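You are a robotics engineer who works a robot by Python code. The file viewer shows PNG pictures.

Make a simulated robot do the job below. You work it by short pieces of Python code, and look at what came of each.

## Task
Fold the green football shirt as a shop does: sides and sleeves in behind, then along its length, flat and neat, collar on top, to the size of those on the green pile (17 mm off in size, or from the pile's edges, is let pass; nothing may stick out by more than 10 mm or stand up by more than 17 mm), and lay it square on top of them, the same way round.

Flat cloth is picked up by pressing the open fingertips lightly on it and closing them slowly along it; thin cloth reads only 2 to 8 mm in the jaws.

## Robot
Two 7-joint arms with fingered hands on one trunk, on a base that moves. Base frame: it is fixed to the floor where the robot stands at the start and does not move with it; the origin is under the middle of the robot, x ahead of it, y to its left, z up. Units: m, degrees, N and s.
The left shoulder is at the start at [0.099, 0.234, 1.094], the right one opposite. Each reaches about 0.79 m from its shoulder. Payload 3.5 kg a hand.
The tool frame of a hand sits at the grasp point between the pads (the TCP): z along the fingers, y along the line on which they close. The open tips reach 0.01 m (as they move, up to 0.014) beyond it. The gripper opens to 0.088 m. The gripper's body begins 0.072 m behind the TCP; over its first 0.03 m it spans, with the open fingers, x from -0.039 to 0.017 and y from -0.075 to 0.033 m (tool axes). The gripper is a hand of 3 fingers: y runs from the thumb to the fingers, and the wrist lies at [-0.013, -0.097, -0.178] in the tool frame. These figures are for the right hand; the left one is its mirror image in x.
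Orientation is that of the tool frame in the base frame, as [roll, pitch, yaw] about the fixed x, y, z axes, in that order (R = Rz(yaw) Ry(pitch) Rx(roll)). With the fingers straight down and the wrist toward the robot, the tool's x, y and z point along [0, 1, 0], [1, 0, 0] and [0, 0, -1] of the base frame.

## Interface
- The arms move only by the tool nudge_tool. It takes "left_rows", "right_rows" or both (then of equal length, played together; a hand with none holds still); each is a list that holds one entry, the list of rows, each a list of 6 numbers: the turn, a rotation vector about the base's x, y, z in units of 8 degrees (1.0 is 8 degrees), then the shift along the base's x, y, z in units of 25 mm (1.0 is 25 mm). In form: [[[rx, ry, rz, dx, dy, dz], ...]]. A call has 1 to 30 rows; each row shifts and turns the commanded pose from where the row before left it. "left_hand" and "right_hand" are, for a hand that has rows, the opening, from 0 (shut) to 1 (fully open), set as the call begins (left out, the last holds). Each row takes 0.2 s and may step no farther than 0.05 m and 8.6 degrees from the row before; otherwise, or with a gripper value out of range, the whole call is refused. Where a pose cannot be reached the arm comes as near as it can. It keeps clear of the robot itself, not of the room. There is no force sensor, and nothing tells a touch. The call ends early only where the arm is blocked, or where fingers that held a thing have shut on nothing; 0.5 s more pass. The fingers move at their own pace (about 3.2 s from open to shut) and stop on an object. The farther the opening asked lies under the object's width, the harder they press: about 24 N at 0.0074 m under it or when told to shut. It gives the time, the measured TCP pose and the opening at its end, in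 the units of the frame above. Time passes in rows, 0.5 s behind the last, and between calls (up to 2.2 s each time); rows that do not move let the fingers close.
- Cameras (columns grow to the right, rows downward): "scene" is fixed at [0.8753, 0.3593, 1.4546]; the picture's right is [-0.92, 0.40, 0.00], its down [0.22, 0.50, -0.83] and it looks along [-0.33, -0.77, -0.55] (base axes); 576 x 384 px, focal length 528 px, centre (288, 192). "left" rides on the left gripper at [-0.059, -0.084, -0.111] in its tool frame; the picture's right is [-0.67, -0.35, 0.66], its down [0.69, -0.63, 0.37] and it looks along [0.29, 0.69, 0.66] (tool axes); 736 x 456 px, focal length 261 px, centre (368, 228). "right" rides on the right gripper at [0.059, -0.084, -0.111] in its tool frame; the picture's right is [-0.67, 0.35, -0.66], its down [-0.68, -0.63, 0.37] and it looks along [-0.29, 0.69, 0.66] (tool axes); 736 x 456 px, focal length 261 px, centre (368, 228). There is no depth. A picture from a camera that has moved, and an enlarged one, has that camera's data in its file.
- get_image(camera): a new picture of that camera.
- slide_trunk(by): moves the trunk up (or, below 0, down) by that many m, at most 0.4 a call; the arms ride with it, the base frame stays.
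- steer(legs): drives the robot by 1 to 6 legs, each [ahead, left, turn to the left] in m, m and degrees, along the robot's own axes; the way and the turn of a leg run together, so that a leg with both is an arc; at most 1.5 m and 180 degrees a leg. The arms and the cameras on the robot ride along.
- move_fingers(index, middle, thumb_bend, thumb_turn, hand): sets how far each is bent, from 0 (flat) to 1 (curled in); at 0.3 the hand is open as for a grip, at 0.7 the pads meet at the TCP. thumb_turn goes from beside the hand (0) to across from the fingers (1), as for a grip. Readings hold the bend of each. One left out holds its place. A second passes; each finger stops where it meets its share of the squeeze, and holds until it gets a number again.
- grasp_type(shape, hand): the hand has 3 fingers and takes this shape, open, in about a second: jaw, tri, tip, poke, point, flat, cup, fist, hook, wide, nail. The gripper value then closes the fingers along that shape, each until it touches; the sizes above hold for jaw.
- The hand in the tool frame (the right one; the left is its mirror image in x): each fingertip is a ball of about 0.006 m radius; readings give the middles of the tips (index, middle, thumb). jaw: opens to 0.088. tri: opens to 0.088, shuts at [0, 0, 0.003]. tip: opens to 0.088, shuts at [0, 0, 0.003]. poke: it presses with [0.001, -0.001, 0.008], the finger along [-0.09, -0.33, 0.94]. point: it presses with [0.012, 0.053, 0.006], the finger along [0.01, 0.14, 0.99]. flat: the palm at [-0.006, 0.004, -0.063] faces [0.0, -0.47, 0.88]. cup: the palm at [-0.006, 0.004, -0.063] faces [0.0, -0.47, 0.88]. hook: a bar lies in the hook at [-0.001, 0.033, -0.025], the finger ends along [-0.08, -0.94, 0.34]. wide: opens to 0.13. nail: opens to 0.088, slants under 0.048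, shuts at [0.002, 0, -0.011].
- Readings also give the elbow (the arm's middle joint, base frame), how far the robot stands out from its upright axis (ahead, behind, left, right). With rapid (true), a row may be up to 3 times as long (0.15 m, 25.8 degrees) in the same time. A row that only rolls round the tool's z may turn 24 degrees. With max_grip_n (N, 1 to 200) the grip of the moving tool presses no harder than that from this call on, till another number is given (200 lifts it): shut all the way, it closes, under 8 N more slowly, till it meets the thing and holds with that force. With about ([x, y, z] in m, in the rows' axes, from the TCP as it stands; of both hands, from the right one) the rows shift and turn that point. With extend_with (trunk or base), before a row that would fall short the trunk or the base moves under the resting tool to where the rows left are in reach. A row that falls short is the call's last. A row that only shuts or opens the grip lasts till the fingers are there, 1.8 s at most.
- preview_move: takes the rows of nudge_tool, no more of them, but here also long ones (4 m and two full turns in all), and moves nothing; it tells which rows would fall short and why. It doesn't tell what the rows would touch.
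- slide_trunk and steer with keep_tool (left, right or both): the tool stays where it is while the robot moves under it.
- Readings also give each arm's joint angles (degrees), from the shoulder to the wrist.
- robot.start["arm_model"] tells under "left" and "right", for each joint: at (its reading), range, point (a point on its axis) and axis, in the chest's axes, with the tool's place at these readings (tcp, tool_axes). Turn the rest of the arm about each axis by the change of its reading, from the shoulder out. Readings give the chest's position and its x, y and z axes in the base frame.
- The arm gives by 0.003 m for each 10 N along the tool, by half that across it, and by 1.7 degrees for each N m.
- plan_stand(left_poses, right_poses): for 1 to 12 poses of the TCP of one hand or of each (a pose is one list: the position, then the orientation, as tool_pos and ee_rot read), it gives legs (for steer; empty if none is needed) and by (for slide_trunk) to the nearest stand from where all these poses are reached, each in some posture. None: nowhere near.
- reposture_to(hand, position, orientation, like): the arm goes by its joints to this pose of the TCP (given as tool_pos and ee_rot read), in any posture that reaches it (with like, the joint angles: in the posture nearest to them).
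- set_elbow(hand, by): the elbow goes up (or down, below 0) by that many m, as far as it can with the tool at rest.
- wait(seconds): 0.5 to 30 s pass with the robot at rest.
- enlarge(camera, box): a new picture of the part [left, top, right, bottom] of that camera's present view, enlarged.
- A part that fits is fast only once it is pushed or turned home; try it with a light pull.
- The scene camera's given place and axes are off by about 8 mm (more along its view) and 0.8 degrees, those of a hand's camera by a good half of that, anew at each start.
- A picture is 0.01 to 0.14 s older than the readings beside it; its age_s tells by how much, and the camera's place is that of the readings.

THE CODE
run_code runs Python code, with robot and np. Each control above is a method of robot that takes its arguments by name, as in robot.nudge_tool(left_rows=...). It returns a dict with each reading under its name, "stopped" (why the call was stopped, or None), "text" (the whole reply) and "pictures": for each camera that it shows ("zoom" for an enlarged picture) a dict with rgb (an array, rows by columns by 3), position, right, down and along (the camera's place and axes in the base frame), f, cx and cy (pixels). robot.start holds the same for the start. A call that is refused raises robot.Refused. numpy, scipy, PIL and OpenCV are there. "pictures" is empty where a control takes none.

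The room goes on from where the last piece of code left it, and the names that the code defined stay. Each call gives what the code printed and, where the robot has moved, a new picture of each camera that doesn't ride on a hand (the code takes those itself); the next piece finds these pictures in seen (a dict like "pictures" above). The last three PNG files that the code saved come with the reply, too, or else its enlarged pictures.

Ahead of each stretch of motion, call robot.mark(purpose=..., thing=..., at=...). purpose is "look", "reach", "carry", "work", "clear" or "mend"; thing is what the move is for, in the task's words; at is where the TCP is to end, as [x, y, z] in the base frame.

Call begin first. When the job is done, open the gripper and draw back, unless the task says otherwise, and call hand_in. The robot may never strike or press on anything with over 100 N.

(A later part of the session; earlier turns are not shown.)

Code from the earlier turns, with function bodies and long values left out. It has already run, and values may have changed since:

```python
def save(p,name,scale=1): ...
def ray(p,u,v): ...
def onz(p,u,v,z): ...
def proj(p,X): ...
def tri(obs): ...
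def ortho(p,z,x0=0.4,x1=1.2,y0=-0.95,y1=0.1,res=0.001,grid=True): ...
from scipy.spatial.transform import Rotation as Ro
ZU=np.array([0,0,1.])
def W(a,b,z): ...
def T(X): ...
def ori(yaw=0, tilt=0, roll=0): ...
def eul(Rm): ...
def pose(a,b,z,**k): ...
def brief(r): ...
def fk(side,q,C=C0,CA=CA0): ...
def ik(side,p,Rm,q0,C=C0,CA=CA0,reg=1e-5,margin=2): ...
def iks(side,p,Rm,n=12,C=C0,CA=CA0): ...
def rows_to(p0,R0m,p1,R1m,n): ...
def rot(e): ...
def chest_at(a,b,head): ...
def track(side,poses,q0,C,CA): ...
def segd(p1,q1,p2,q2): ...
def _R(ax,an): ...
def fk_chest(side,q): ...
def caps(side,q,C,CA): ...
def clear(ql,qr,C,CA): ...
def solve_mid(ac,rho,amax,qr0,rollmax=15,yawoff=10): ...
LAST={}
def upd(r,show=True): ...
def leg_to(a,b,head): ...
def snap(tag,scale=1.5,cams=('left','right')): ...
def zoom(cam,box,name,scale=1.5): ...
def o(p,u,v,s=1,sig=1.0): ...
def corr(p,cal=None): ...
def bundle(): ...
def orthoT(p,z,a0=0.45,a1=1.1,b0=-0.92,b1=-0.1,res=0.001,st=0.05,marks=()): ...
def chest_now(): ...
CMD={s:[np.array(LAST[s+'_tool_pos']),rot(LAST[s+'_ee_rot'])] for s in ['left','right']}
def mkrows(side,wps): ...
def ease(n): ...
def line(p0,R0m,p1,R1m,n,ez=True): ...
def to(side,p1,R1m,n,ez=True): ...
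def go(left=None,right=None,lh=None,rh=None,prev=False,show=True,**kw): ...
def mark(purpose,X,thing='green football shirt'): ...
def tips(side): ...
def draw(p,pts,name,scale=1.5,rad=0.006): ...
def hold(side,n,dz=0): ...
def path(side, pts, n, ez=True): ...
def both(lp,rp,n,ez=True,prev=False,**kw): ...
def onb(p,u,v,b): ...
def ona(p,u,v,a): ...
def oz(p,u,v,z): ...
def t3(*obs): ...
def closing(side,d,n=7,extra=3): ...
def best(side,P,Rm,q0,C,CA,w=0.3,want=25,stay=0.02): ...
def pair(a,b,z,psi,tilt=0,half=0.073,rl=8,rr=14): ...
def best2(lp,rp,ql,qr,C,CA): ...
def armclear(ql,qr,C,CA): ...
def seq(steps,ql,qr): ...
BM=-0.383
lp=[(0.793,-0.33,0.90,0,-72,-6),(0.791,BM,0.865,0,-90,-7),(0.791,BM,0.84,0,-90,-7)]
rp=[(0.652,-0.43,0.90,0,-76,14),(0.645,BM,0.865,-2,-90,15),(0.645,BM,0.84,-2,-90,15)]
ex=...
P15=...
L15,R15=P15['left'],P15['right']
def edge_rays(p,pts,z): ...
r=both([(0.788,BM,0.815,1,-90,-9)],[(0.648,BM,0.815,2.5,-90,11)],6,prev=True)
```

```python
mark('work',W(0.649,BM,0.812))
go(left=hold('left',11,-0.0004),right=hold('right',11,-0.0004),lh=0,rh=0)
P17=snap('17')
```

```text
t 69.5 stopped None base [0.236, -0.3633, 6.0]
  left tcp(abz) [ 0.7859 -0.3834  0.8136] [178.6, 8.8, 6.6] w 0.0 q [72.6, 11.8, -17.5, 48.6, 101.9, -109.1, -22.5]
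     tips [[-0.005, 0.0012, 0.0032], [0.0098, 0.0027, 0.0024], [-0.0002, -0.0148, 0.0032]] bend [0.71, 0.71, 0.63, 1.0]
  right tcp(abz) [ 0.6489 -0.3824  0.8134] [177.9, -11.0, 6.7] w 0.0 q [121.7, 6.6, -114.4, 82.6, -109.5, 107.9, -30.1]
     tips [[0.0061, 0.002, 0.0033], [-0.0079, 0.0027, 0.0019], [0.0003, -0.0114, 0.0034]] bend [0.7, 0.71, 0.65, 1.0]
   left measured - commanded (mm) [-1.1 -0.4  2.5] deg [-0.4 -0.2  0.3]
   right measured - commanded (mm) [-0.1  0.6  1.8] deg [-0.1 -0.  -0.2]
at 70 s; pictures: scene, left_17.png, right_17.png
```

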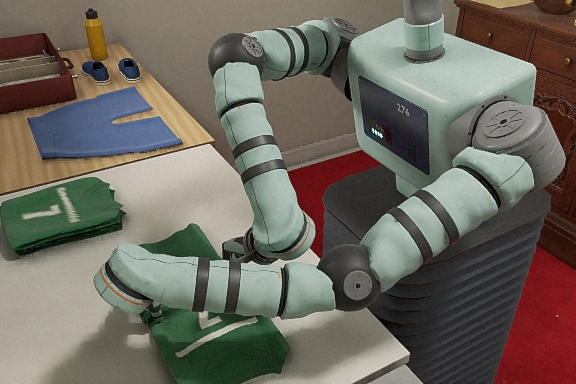

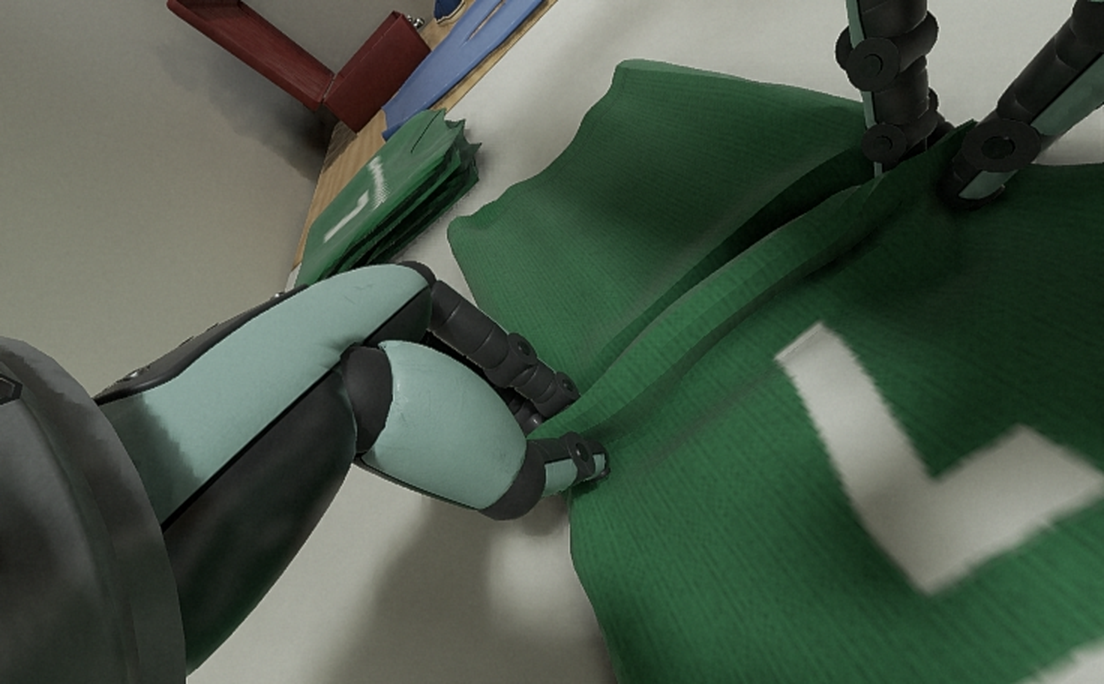

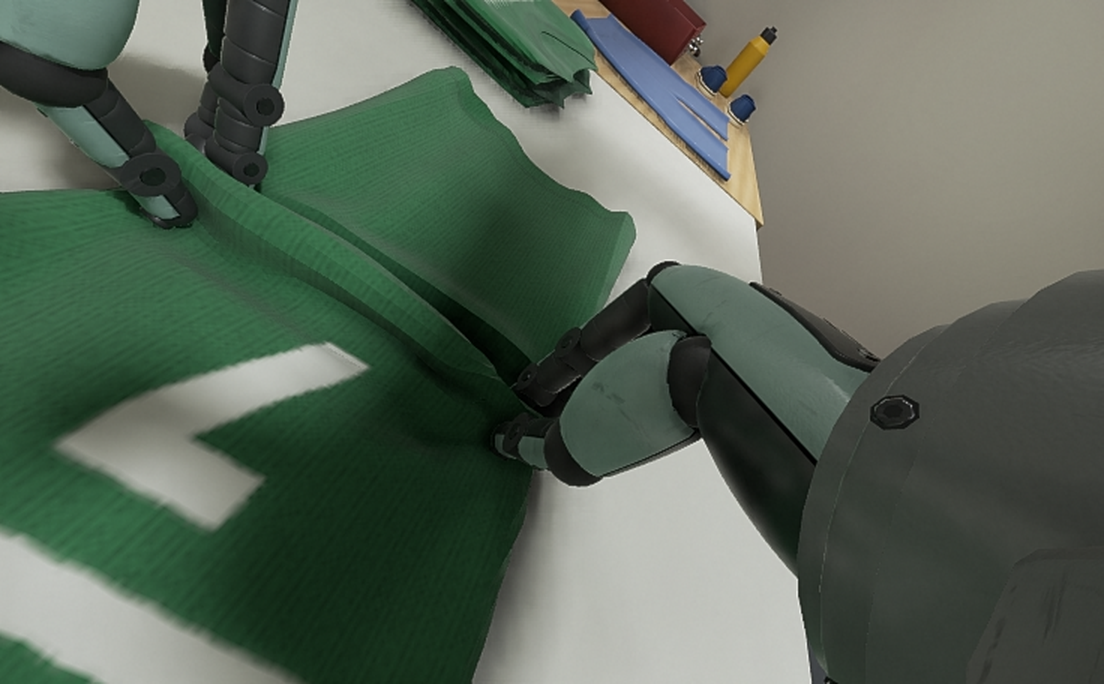

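```python
mark('work',W(0.645,BM,1.05))
both([(0.7875,BM,0.83,1,-90,-9),(0.788,BM,0.895,0,-90,-9)],[(0.6485,BM,0.83,2,-90,11),(0.648,BM,0.895,0,-90,11)],10)
P18=snap('18')
ZS3=zoom('scene',[70,150,380,384],'zs3.png',2)
```

```text
t 72.1 stopped None base [0.236, -0.3633, 6.0]
  left tcp(abz) [ 0.7873 -0.3827  0.8942] [-180.0, 9.3, 6.4] w 0.0 q [79.1, 15.0, -18.3, 53.0, 111.3, -118.8, -9.1]
     tips [[-0.0049, 0.0001, 0.0028], [0.0076, 0.0019, 0.0036], [-0.0001, -0.0142, 0.0027]] bend [0.71, 0.71, 0.63, 1.0]
  right tcp(abz) [ 0.6482 -0.3828  0.8954] [179.9, -10.8, 6.4] w 0.0 q [131.4, 13.9, -110.4, 88.8, -105.2, 111.5, -34.6]
     tips [[0.0061, 0.0012, 0.0028], [-0.0084, 0.0035, 0.0033], [0.0003, -0.0114, 0.0034]] bend [0.7, 0.71, 0.65, 1.0]
   left measured - commanded (mm) [-0.7  0.3 -0.8] deg [-0.   0.3 -0.1]
   right measured - commanded (mm) [0.2 0.2 0.4] deg [-0.1  0.2 -0.1]
at 72 s; pictures: scene, left_18.png, right_18.png, zs3.png
```

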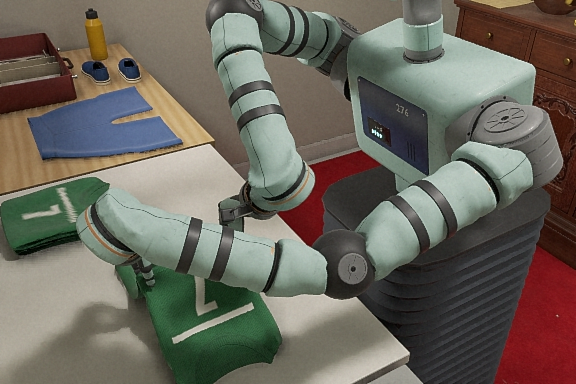

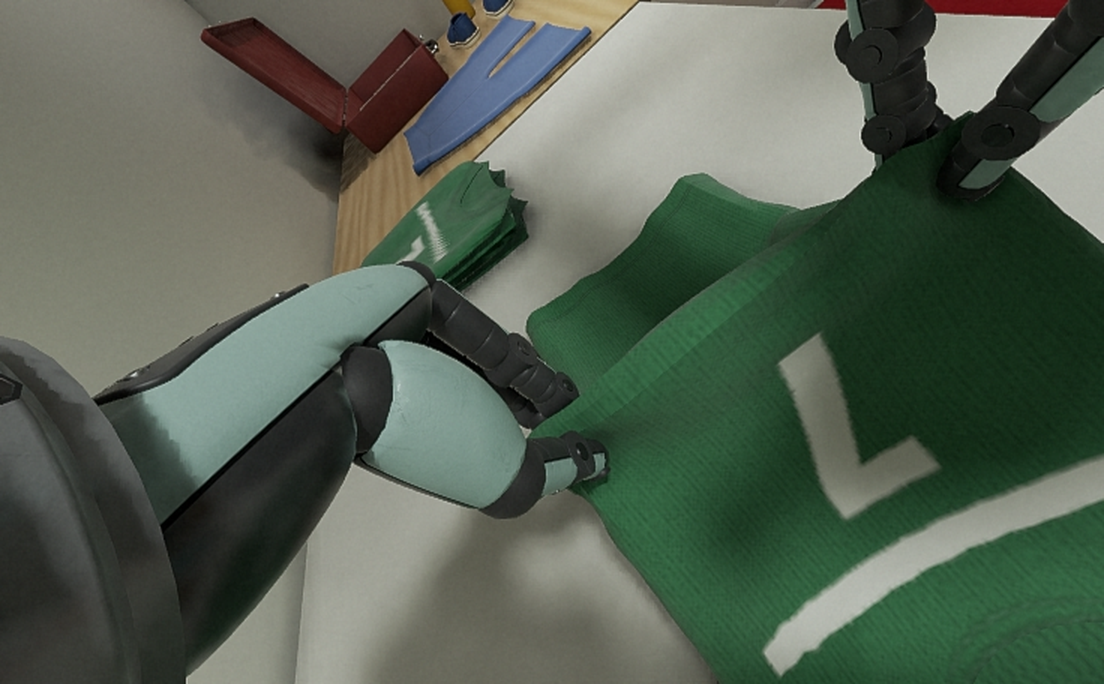

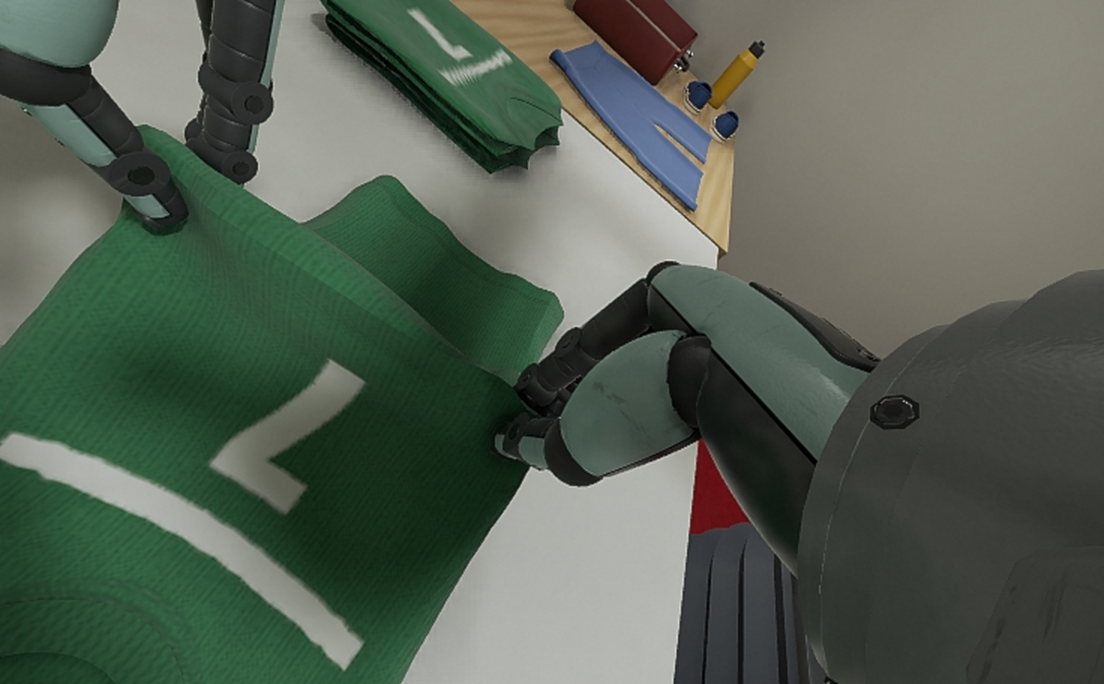

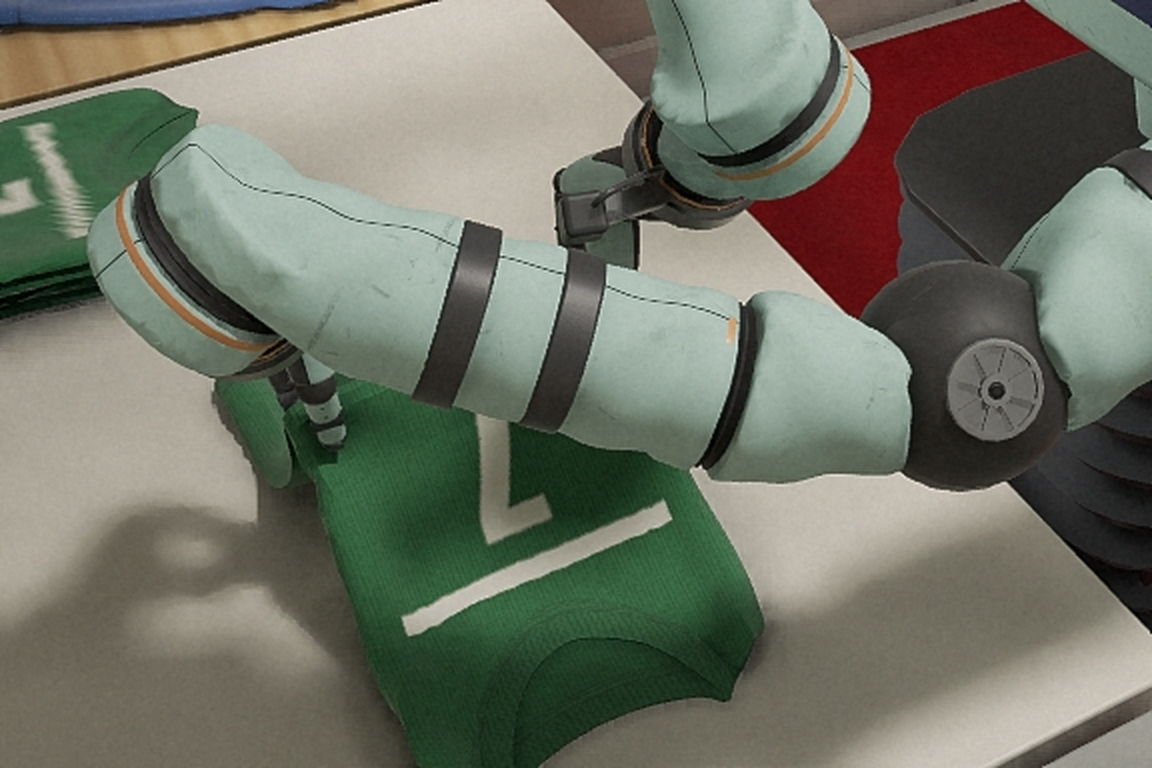

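```python
def pr(a,b,z,psi,tilt=0,half=0.070,rl=9,rr=11): return pair(a,b,z,psi,tilt,half,rl,rr)
ps=[pr(0.717,BM,0.97,0),pr(0.714,BM,1.045,0)]
r=both([p[0] for p in ps],[p[1] for p in ps],14,prev=True)
if 'short' not in r['text']:
    both([p[0] for p in ps],[p[1] for p in ps],14)
    P19=snap('19')
    ZS3=zoom('scene',[70,150,380,384],'zs3.png',2)
```

```text
every row is in reach
left fingertips at the last pose, as now bent (base frame): [[0.816, -0.292, 1.042], [0.829, -0.293, 1.039], [0.82, -0.278, 1.042]]
right fingertips at the last pose, as now bent (base frame): [[0.69, -0.309, 1.043], [0.677, -0.311, 1.04], [0.683, -0.295, 1.042]]
t 75.7 stopped None base [0.236, -0.3633, 6.0]
  left tcp(abz) [ 0.7843 -0.3828  1.0442] [-180.0, 9.3, 6.4] w 0.0 q [96.2, 19.9, -20.1, 48.0, 128.9, -130.5, 6.2]
     tips [[-0.0049, 0.0001, 0.0028], [0.0076, 0.0019, 0.0036], [-0.0001, -0.0142, 0.0027]] bend [0.71, 0.71, 0.63, 1.0]
  right tcp(abz) [ 0.6442 -0.3824  1.0454] [179.8, -10.8, 6.3] w 0.0 q [148.8, 20.9, -109.2, 85.7, -100.1, 125.0, -55.2]
     tips [[0.0067, 0.0012, 0.0028], [-0.0084, 0.0035, 0.0033], [0.0003, -0.0114, 0.0034]] bend [0.7, 0.71, 0.65, 1.0]
   left measured - commanded (mm) [ 0.3  0.2 -0.8] deg [-0.   0.3 -0.1]
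   right measured - commanded (mm) [0.2 0.6 0.4] deg [-0.2  0.2 -0.2]
at 77 s; pictures: scene, left_19.png, right_19.png, zs3.png
```

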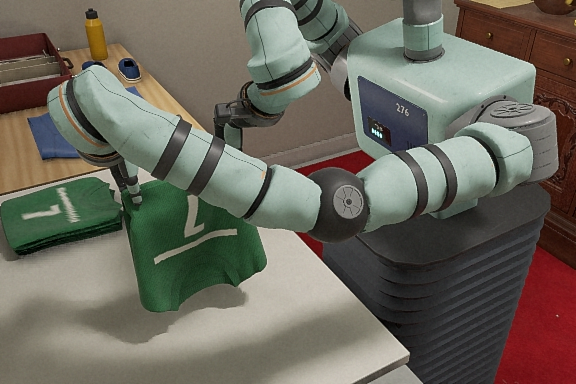

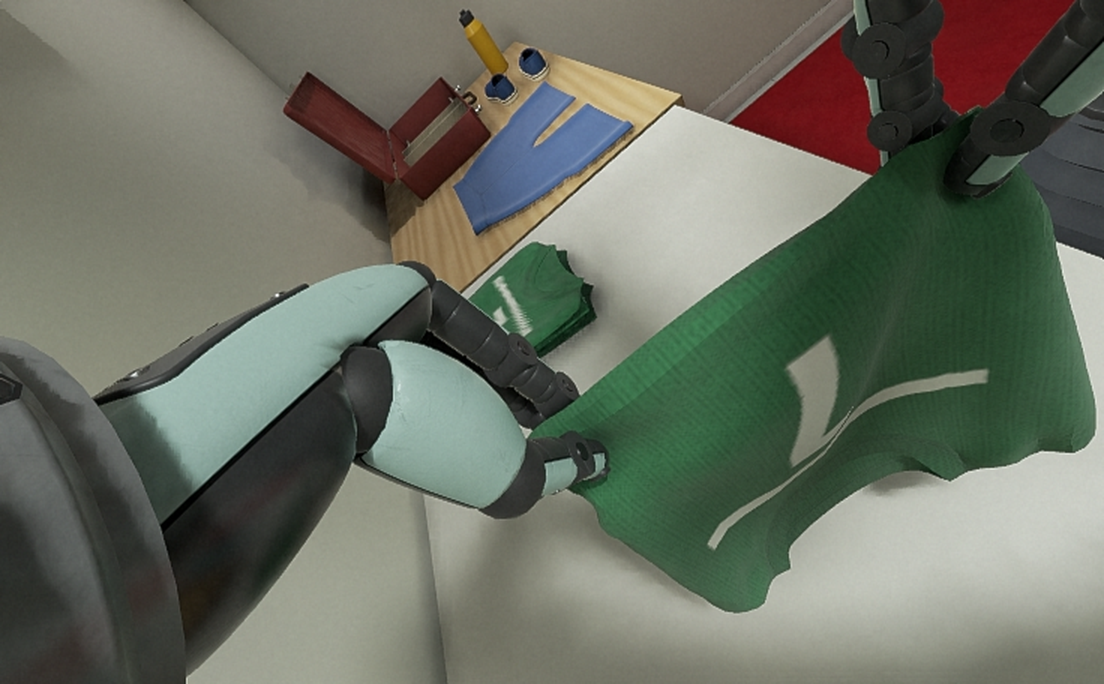

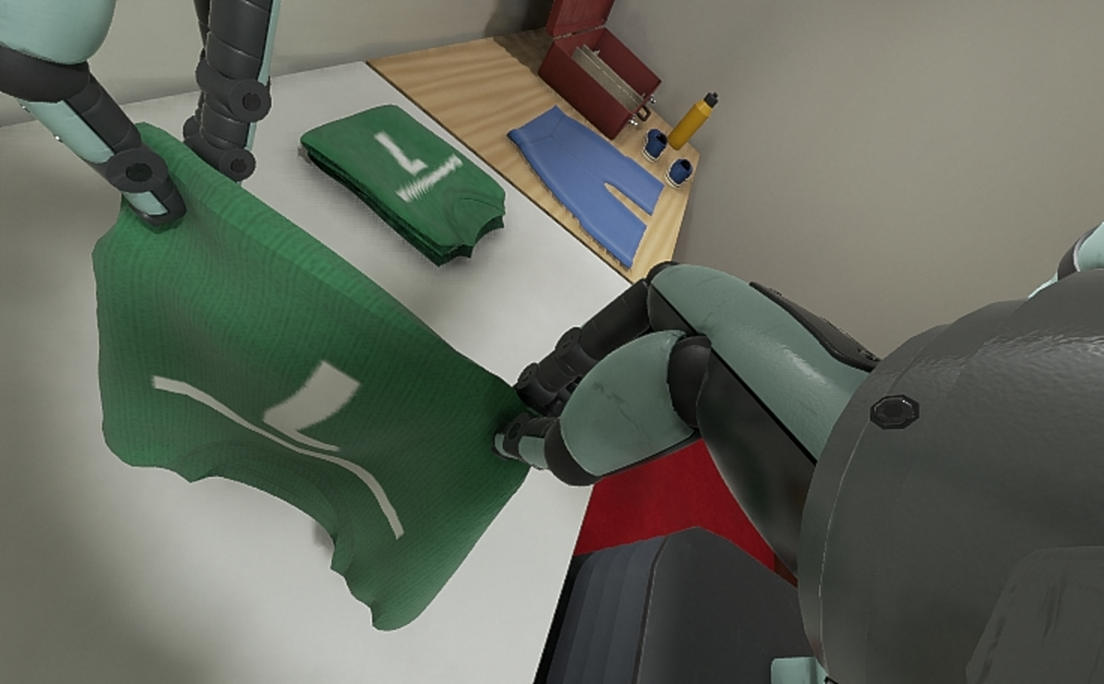

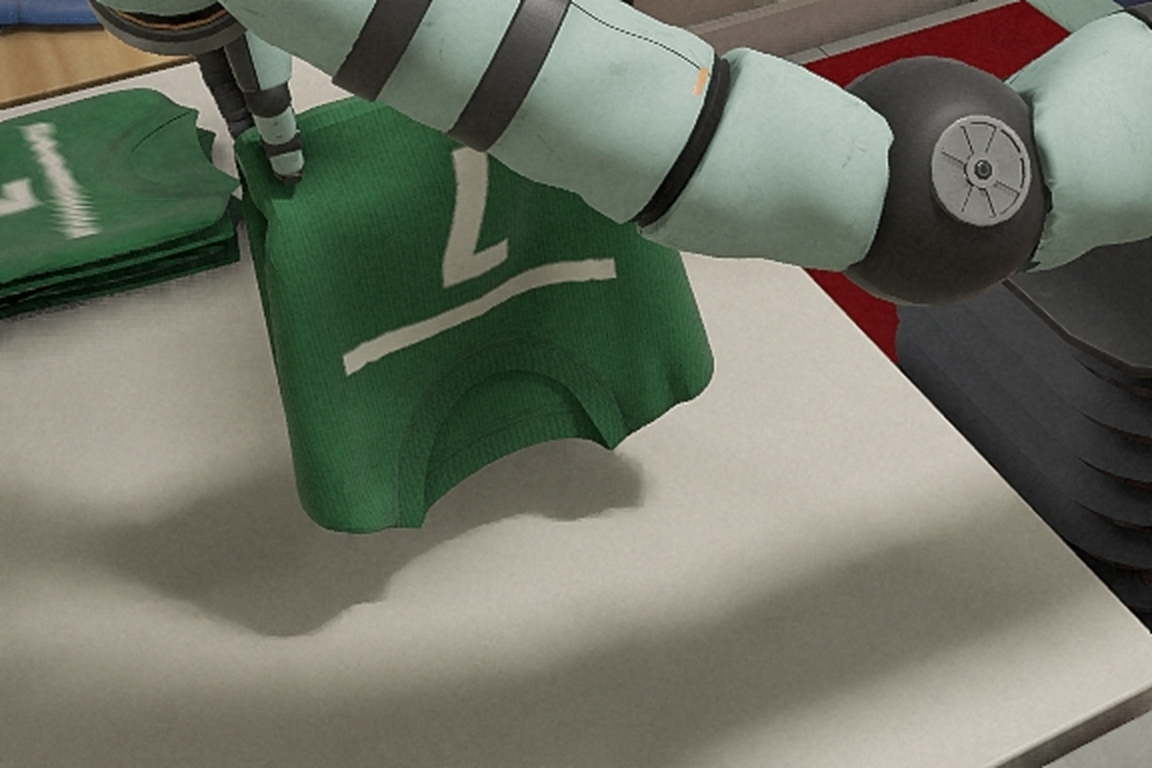

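```python
L19,R19=P19['left'],P19['right']
print('collar far',t3((ZS3,421/2,527/2),(R19,191/1.5,482/1.5),(L19,789/1.5,568/1.5)))
print('collar near',t3((ZS3,614/2,449/2),(R19,332/1.5,567/1.5),(L19,948/1.5,480/1.5)))
print('bar far',t3((ZS3,348/2,376/2),(R19,154/1.5,388/1.5),(L19,714/1.5,550/1.5)),'bar near',t3((ZS3,616/2,278/2),(R19,396/1.5,539/1.5),(L19,988/1.5,382/1.5)))
print('shoulder far',t3((ZS3,325/2,528/2),(R19,118/1.5,460/1.5)),'near',t3((ZS3,708/2,388/2),(R19,392/1.5,630/1.5)))
ps=[pr(0.712,-0.392,1.055,22),pr(0.71,-0.41,1.06,45,rl=9.5,rr=10.5),pr(0.705,-0.428,1.06,68,rl=10,rr=10),pr(0.70,-0.445,1.06,90,rl=10,rr=10)]
r=both([p[0] for p in ps],[p[1] for p in ps],22,prev=True)
```

```text
collar far (array([ 0.7612, -0.333 ,  0.8478]), [[-1.5, 0.1], [1.5, -1.2], [2.6, 1.3]])
collar near (array([ 0.6623, -0.3307,  0.8526]), [[-1.8, 0.6], [0.9, -0.3], [2.6, 0.0]])
bar far (array([ 0.7798, -0.3443,  0.9406]), [[-1.0, -0.0], [1.3, -1.1], [2.1, 1.1]]) bar near (array([ 0.6499, -0.3422,  0.9467]), [[-0.9, 0.2], [1.2, -0.2], [1.6, 0.7]])
shoulder far (array([ 0.7972, -0.3256,  0.8695]), [[8.7, 2.2], [-3.3, -9.3]]) near (array([ 0.6157, -0.3157,  0.8841]), [[-0.3, 0.1], [0.3, 0.3]])
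every row is in reach
left fingertips at the last pose, as now bent (base frame): [[0.738, -0.299, 1.058], [0.739, -0.286, 1.054], [0.724, -0.295, 1.057]]
right fingertips at the last pose, as now bent (base frame): [[0.755, -0.426, 1.058], [0.758, -0.439, 1.056], [0.742, -0.433, 1.057]]
at 77 s; pictures: scene
```

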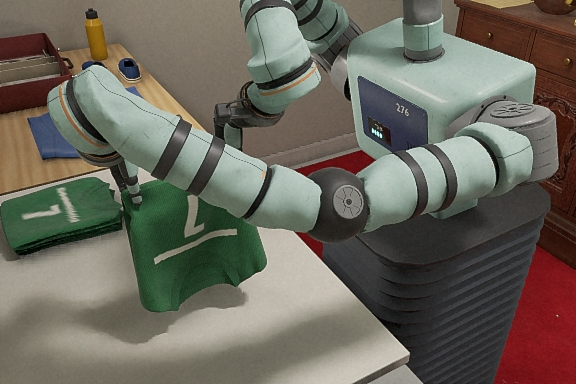

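```python
mark('carry',W(0.955,-0.803,0.86))
both([p[0] for p in ps],[p[1] for p in ps],22)
P20=snap('20')
ZS3=zoom('scene',[60,80,330,320],'zs3.png',2)
```

```text
t 81.3 stopped None base [0.236, -0.3633, 6.0]
  left tcp(abz) [ 0.6997 -0.3756  1.0596] [179.9, 10.1, 96.4] w 0.0 q [97.6, 43.1, -47.7, 111.3, 107.7, -125.2, 128.0]
     tips [[-0.0049, 0.0001, 0.0028], [0.0087, 0.0031, 0.0034], [0.0042, -0.014, 0.0023]] bend [0.71, 0.7, 0.63, 1.0]
  right tcp(abz) [ 0.7007 -0.5152  1.06  ] [-179.8, -10.2, 96.3] w 0.0 q [139.8, 73.0, -106.6, 119.8, -111.1, 67.1, -116.2]
     tips [[0.006, 0.0009, 0.0034], [-0.0087, 0.0025, 0.0019], [0.0017, -0.012, 0.003]] bend [0.7, 0.71, 0.65, 1.0]
   left measured - commanded (mm) [-0.3 -0.6 -0.4] deg [-0.1 -0.1 -0.1]
   right measured - commanded (mm) [ 0.7 -0.2  0. ] deg [ 0.2  0.2 -0.2]
at 82 s; pictures: scene, left_20.png, right_20.png, zs3.png
```

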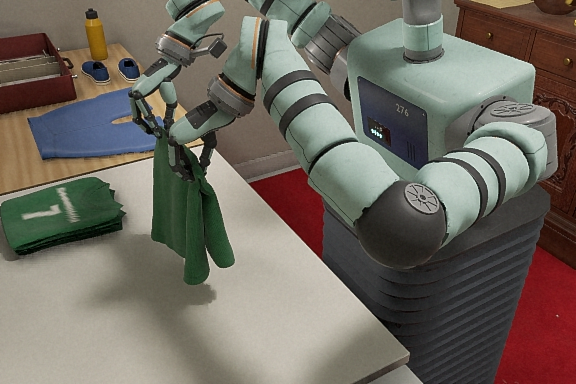

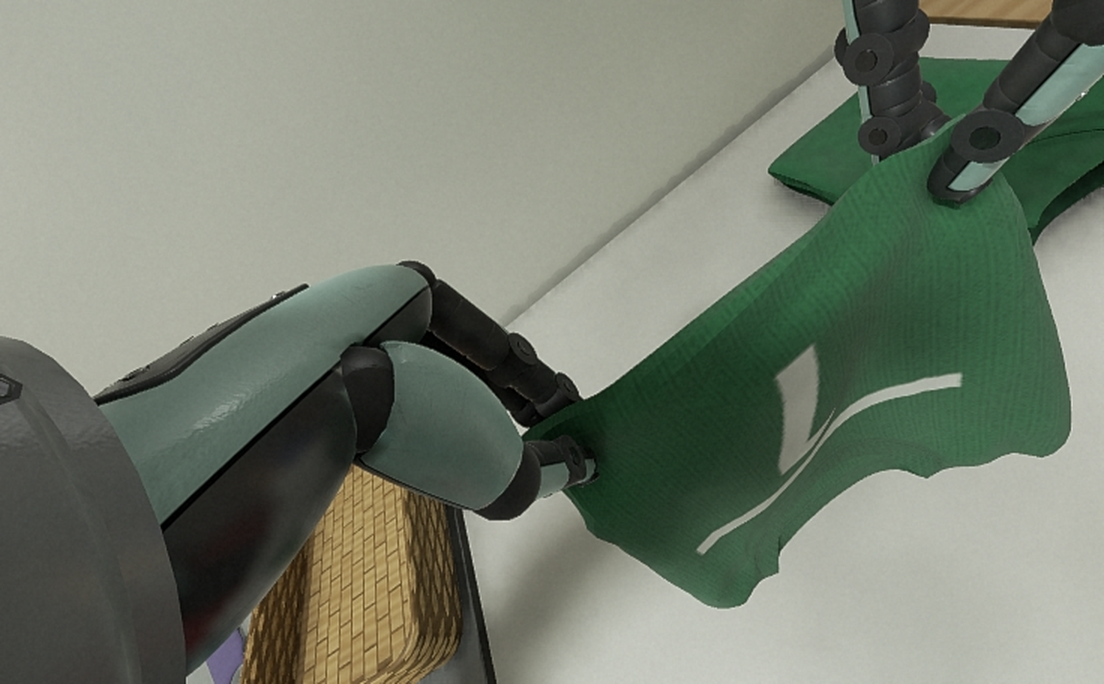

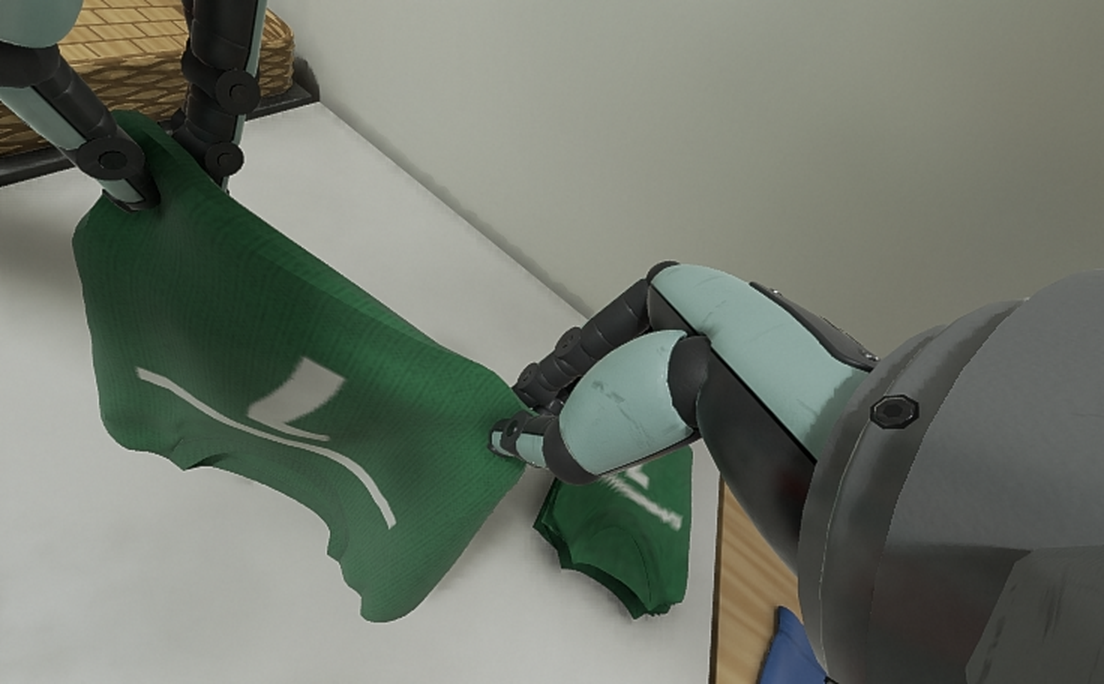

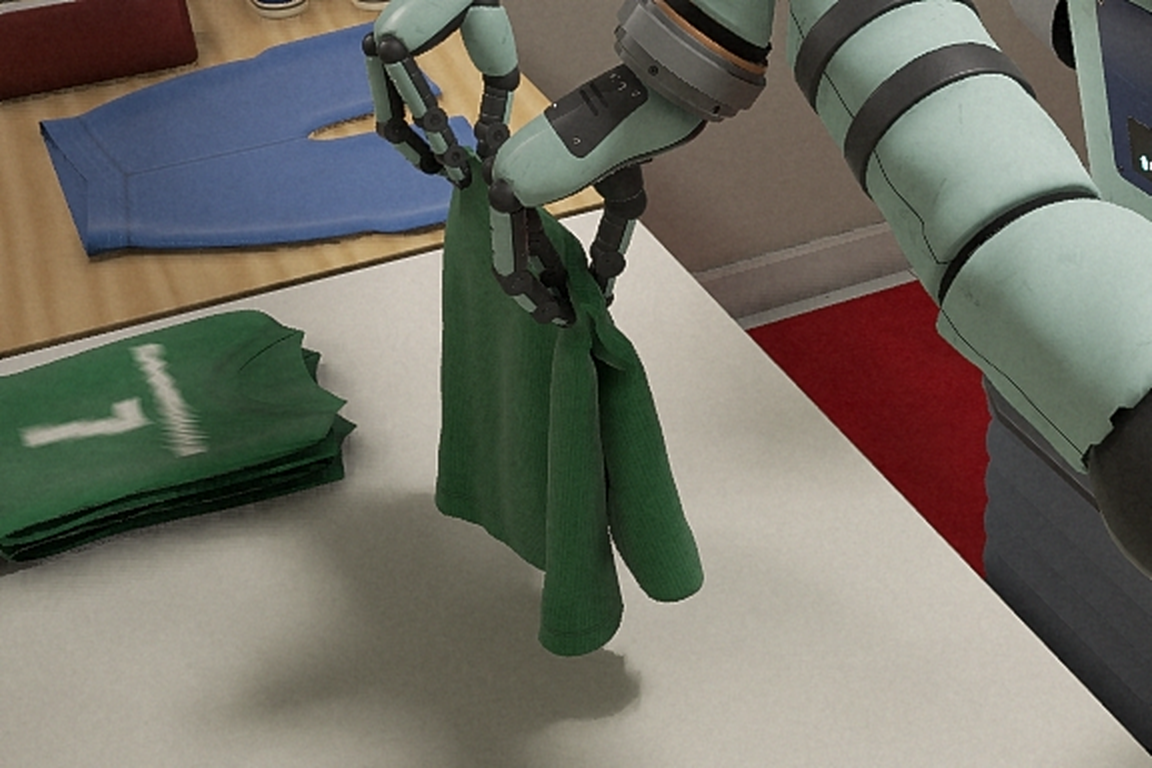

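```python
def bowed(a,b,h,dz,dp):
    Cc,Ca=chest_at(a,b,h); piv=W(a,b,0.88); ax=Ca[:,1]; Rp=Ro.from_rotvec(ax*np.radians(dp)).as_matrix()
    return piv+Rp@(Cc-piv)+dz*ZU,Rp@Ca
ql,qr=np.array(LAST['left_joint angles']),np.array(LAST['right_joint angles'])
PB=-0.733
for st_,dz,dp in [((0.24,-0.70,0),0,0),((0.24,-0.75,0),0,0),((0.24,-0.76,8),0,0),((0.24,-0.72,0),-0.08,15),((0.24,-0.76,8),-0.08,15)]:
    c_=bowed(*st_,dz,dp); print(st_,dz,dp)
    _=seq([('mid',c_,*pr(0.85,PB,0.95,90,-10,rl=10,rr=10)),('e-8',c_,*pr(0.955,PB,0.862,90,-8,rl=10,rr=10)),('e-15',c_,*pr(0.955,PB,0.862,90,-15,rl=10,rr=10)),('e-28',c_,*pr(0.955,PB,0.862,90,-28,rl=10,rr=10))],[88,34,-48,79,93,-102,83],[111,54,-93,85,-106,65,-145])
```

```text
(0.24, -0.7, 0) 0 0
mid      L 0.000 [88, 36, -50, 84, 93, -105, 96] R 0.000 [112, 56, -94, 90, -111, 67, -132] clear 0.071 elb [ 0.63 -0.39  1.06] [ 0.6  -1.06  1.18]
e-8      L 0.000 [90, 21, -54, 42, 79, -76, 63] R 0.000 [100, 36, -91, 51, -105, 58, -151] clear 0.071 elb [ 0.64 -0.47  1.04] [ 0.64 -0.98  1.1 ]
e-15     L 0.001 [99, 12, -59, 15, 95, -76, 49] R 0.000 [102, 29, -96, 36, -91, 65, -166] clear 0.071 elb [ 0.63 -0.54  1.07] [ 0.64 -0.95  1.1 ]
e-28     L 0.030 [100, 11, -63, 11, 106, -83, 49] R 0.026 [102, 25, -95, 28, -90, 76, -172] clear 0.078 elb [ 0.63 -0.54  1.08] [ 0.64 -0.93  1.09]
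(0.24, -0.75, 0) 0 0
mid      L 0.000 [84, 43, -48, 88, 94, -104, 93] R 0.000 [114, 48, -94, 86, -112, 69, -128] clear 0.071 elb [ 0.62 -0.4   1.05] [ 0.61 -1.07  1.18]
e-8      L 0.000 [86, 28, -51, 49, 80, -78, 62] R 0.000 [101, 28, -91, 45, -106, 60, -149] clear 0.071 elb [ 0.63 -0.48  1.03] [ 0.64 -0.99  1.1 ]
e-15     L 0.000 [91, 22, -49, 33, 86, -83, 54] R 0.000 [103, 19, -95, 25, -91, 68, -167] clear 0.071 elb [ 0.64 -0.52  1.05] [ 0.64 -0.95  1.09]
e-28     L 0.023 [98, 15, -51, 11, 97, -87, 46] R 0.029 [103, 18, -94, 21, -90, 77, -172] clear 0.079 elb [ 0.64 -0.57  1.08] [ 0.64 -0.94  1.09]
(0.24, -0.76, 8) 0 0
mid      L 0.000 [89, 32, -49, 77, 92, -102, 85] R 0.000 [113, 60, -95, 96, -115, 70, -123] clear 0.071 elb [ 0.59 -0.42  1.05] [ 0.64 -1.09  1.19]
e-8      L 0.001 [99, 8, -63, 15, 95, -66, 40] R 0.000 [100, 44, -93, 62, -111, 58, -137] clear 0.071 elb [ 0.6  -0.56  1.07] [ 0.67 -1.02  1.11]
e-15     L 0.016 [101, 8, -67, 11, 103, -70, 40] R 0.000 [101, 39, -93, 52, -101, 65, -150] clear 0.071 elb [ 0.6  -0.57  1.07] [ 0.67 -1.    1.11]
e-28     L 0.047 [102, 8, -71, 11, 113, -78, 43] R 0.009 [101, 28, -95, 26, -90, 81, -172] clear 0.077 elb [ 0.6  -0.56  1.08] [ 0.67 -0.95  1.09]
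(0.24, -0.72, 0) -0.08 15
mid      L 0.000 [113, 50, -49, 94, 113, -119, 109] R 0.000 [137, 63, -88, 97, -111, 85, -135] clear 0.071 elb [ 0.67 -0.38  1.02] [ 0.63 -1.09  1.12]
e-8      L 0.000 [107, 40, -51, 70, 91, -98, 83] R 0.000 [125, 51, -89, 73, -112, 72, -143] clear 0.071 elb [ 0.69 -0.43  0.97] [ 0.67 -1.04  1.06]
e-15     L 0.000 [109, 36, -51, 60, 98, -103, 80] R 0.000 [127, 47, -91, 64, -104, 77, -152] clear 0.071 elb [ 0.69 -0.45  0.98] [ 0.68 -1.02  1.06]
e-28     L 0.000 [116, 25, -45, 33, 104, -114, 72] R 0.002 [129, 36, -99, 40, -90, 90, -172] clear 0.071 elb [ 0.69 -0.51  1.  ] [ 0.69 -0.96  1.06]
(0.24, -0.76, 8) -0.08 15
mid      L 0.000 [111, 39, -42, 87, 109, -123, 102] R 0.000 [131, 70, -79, 103, -120, 95, -132] clear 0.071 elb [ 0.64 -0.41  0.99] [ 0.67 -1.11  1.1 ]
e-8      L 0.000 [109, 28, -45, 58, 86, -97, 72] R 0.000 [119, 60, -81, 82, -122, 79, -138] clear 0.071 elb [ 0.66 -0.47  0.96] [ 0.7  -1.07  1.04]
e-15     L 0.000 [113, 23, -44, 45, 92, -102, 68] R 0.000 [120, 57, -81, 74, -116, 84, -146] clear 0.071 elb [ 0.66 -0.49  0.98] [ 0.71 -1.05  1.04]
e-28     L 0.013 [124, 13, -51, 11, 105, -103, 54] R 0.000 [126, 49, -93, 55, -98, 91, -162] clear 0.072 elb [ 0.65 -0.56  1.03] [ 0.71 -1.01  1.06]
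at 82 s; pictures: none, as the robot has not moved
```

```python
LAST['robot x, y, heading'][2]=6.25
lg=leg_to(0.229,-0.715,0); print(lg)
mark('carry',W(0.955,-0.803,0.862))
r=upd(robot.steer(legs=[lg]))
print(T(r['robot x, y, heading']),r['chest position'],r['chest axes'],r['stands out'])
P21=snap('21')
ZS3=zoom('scene',[0,40,330,270],'zs3.png',2)
```

```text
[0.03635781319634861, -0.3272411044328235, 0.25]
t 84.8 stopped None base [0.3066, -0.6907, 6.7]
  left tcp(abz) [ 0.7362 -0.7028  1.0589] [-180.0, 10.0, 96.5] w 0.0 q [97.5, 43.0, -47.6, 111.2, 107.6, -125.2, 127.8]
     tips [[-0.0049, 0.0001, 0.0028], [0.0087, 0.0031, 0.0034], [0.0042, -0.014, 0.0023]] bend [0.71, 0.7, 0.63, 1.0]
  right tcp(abz) [ 0.7373 -0.8425  1.0598] [-179.8, -10.2, 96.4] w 0.0 q [139.8, 73.0, -106.7, 119.8, -111.2, 67.2, -116.1]
     tips [[0.006, 0.0009, 0.0034], [-0.0087, 0.0025, 0.0019], [0.0017, -0.012, 0.003]] bend [0.7, 0.71, 0.65, 1.0]
[ 0.2264 -0.721   6.7   ] [0.347, -0.6852, 1.0875] [[0.969, 0.11, -0.2212], [-0.1125, 0.9936, 0.0011], [0.2199, 0.0238, 0.9752]] [0.55, 0.25, 0.39, 0.49]
at 86 s; pictures: scene, left_21.png, right_21.png, zs3.png
```

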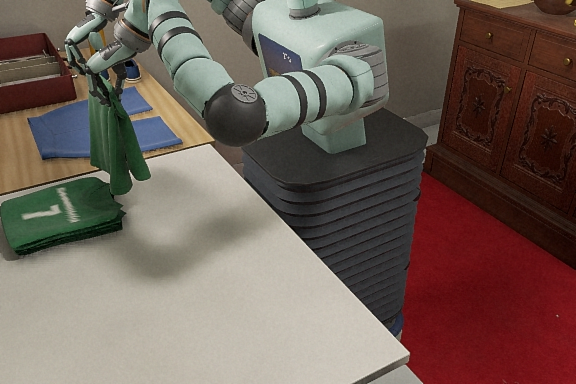

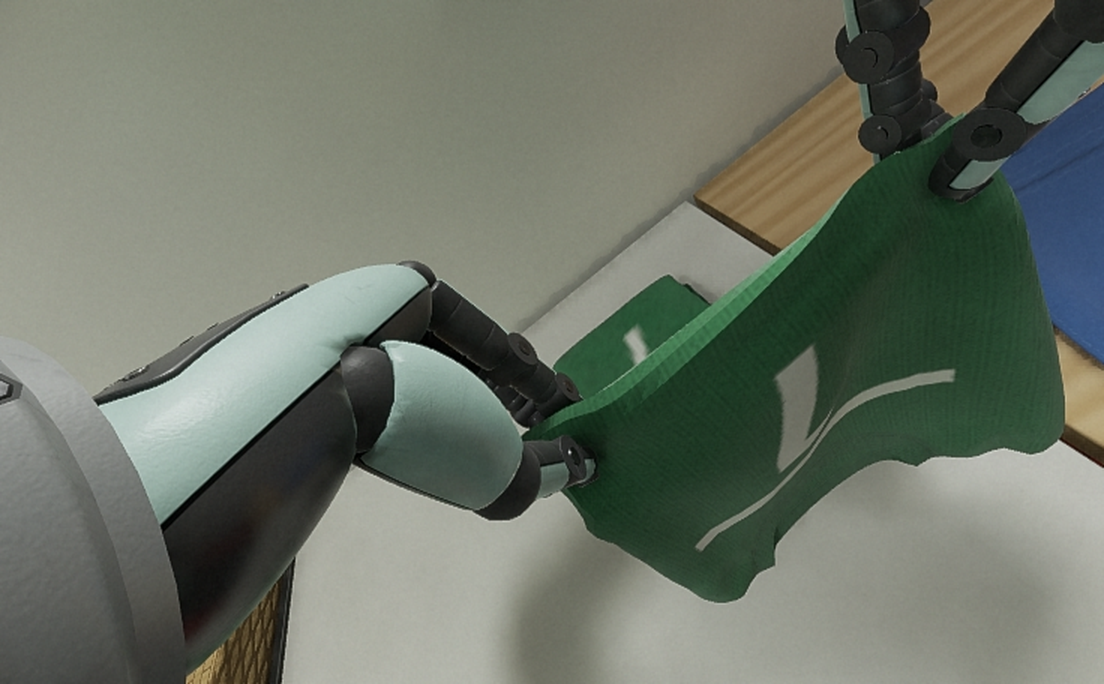

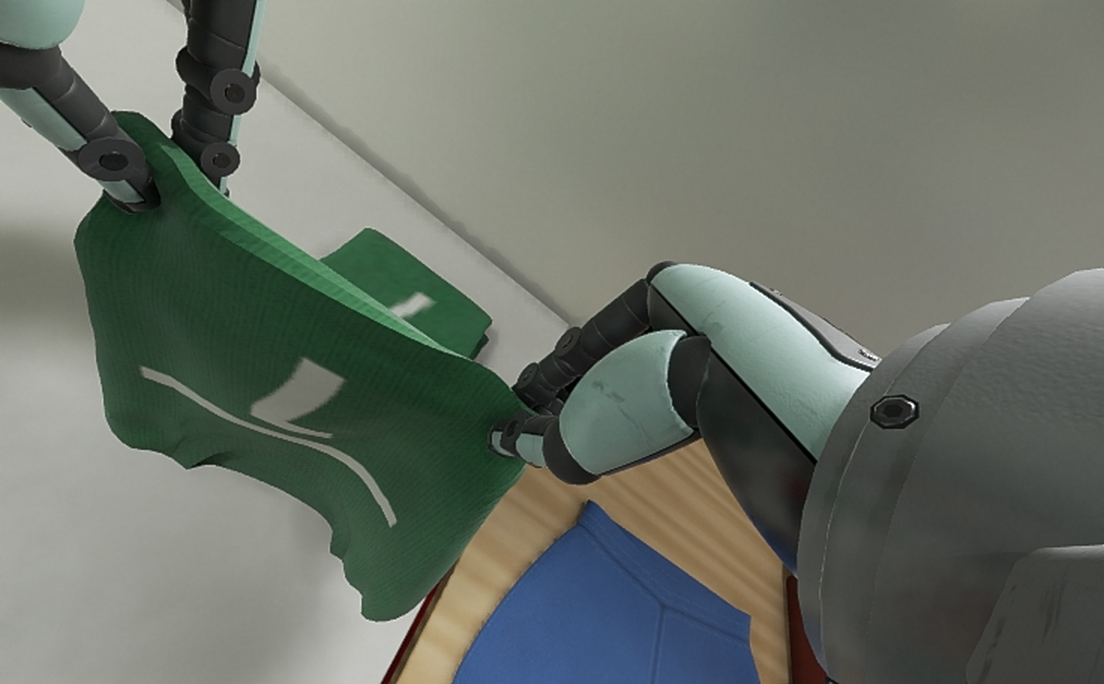

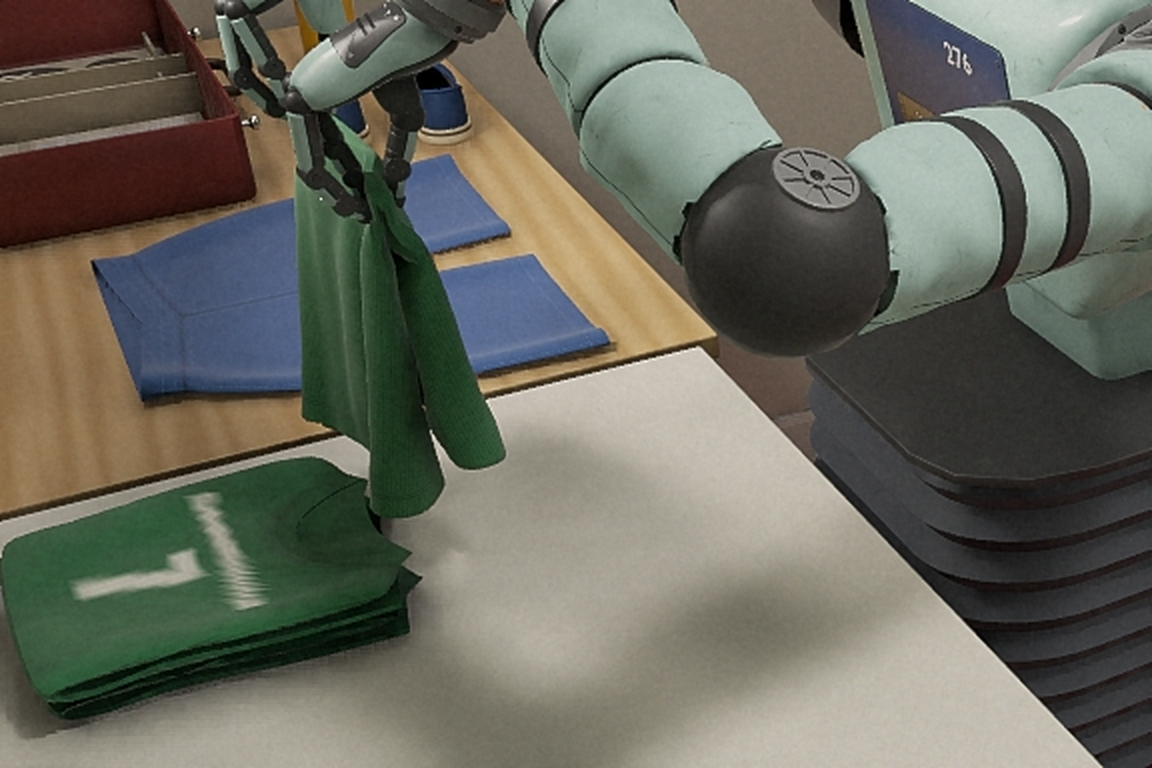

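```python
for s in ['left','right']: CMD[s][0]=np.array(LAST[s+'_tool_pos'])
print('hem bottom',onb(ZS3,405/2,517/2,-0.685),'collar-half bottom',onb(ZS3,482/2,469/2,-0.685))
PB=-0.7335
def lay(pts): 
    ps=[pr(a,PB,z,90,t,rl=10,rr=10) for a,z,t in pts]; return [p[0] for p in ps],[p[1] for p in ps]
pts1=[(0.70,1.04,0),(0.705,1.017,0),(0.75,1.004,-4),(0.80,0.98,-9),(0.85,0.943,-14)]
for tl in [-8,-14,-25]:
    pts2=[(0.89,0.905,min(-8,tl*0.8)),(0.925,0.88,tl),(0.956,0.864,tl)]
    both(*lay(pts1+pts2),30,prev=True)
```

```text
hem bottom [ 0.7505 -0.685   0.8566] collar-half bottom [ 0.7001 -0.685   0.8755]
every row is in reach
left fingertips at the last pose, as now bent (base frame): [[1.024, -0.555, 0.862], [1.025, -0.541, 0.857], [1.01, -0.548, 0.864]]
right fingertips at the last pose, as now bent (base frame): [[1.04, -0.682, 0.862], [1.043, -0.696, 0.861], [1.028, -0.688, 0.863]]
every row is in reach
left fingertips at the last pose, as now bent (base frame): [[1.023, -0.556, 0.863], [1.024, -0.541, 0.857], [1.01, -0.548, 0.865]]
right fingertips at the last pose, as now bent (base frame): [[1.04, -0.683, 0.862], [1.042, -0.697, 0.86], [1.028, -0.688, 0.865]]
left hand would fall short: row 26, 27, 28, 29, 30 (row 26: the arm is stretched; short by 0.005 m and 0.0 degrees; the last pose is in reach with the trunk moved by -0.1 m; with extend_with the robot looks for a place from which the rows are in reach)
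right hand would fall short: row 26, 27, 28, 29, 30 (row 26: joint 7 at its end (1 is at the shoulder); short by 0.008 m and 1.0 degrees; the last pose is in reach with the trunk moved by -0.1 m; with extend_with the robot looks for a place from which the rows are in reach)
left fingertips at the last pose, as now bent (base frame): [[1.023, -0.556, 0.863], [1.023, -0.541, 0.857], [1.01, -0.548, 0.868]]
right fingertips at the last pose, as now bent (base frame): [[1.04, -0.683, 0.862], [1.041, -0.697, 0.86], [1.028, -0.688, 0.867]]
at 87 s; pictures: scene
```

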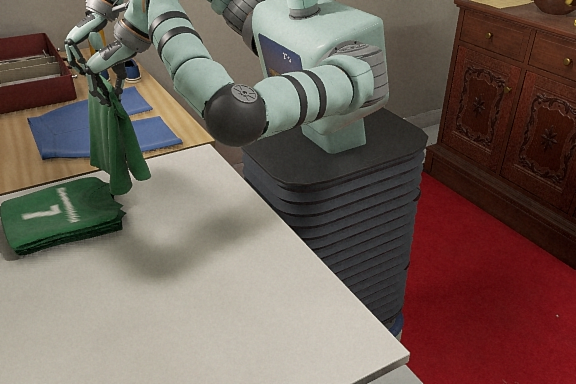

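```python
pts1=[(0.70,1.04,0),(0.703,1.012,0),(0.75,0.999,-4),(0.80,0.975,-9),(0.85,0.938,-14)]
both(*lay(pts1),26)
P22=snap('22')
ZS3=zoom('scene',[0,100,240,280],'zs3.png',2)
```

```text
t 92.3 stopped None base [0.3066, -0.6906, 6.7]
  left tcp(abz) [ 0.8497 -0.662   0.9381] [-165.7, 9.7, 99.0] w 0.0 q [83.7, 34.1, -42.7, 79.5, 93.4, -110.6, 92.2]
     tips [[-0.0059, -0.0011, 0.0022], [0.0097, 0.0025, 0.0043], [0.0042, -0.0142, 0.0028]] bend [0.71, 0.7, 0.64, 1.0]
  right tcp(abz) [ 0.8495 -0.8028  0.9381] [-165.6, -9.7, 94.0] w 0.0 q [119.0, 48.7, -105.3, 82.3, -96.2, 61.1, -134.7]
     tips [[0.006, 0.0009, 0.0034], [-0.0087, 0.0025, 0.0019], [0.0015, -0.0126, 0.0038]] bend [0.7, 0.72, 0.65, 1.0]
   left measured - commanded (mm) [-0.3  1.5  0.1] deg [-0.   0.1  0. ]
   right measured - commanded (mm) [-0.5  0.7  0.1] deg [-0.   0.2 -0. ]
at 93 s; pictures: scene, left_22.png, right_22.png, zs3.png
```

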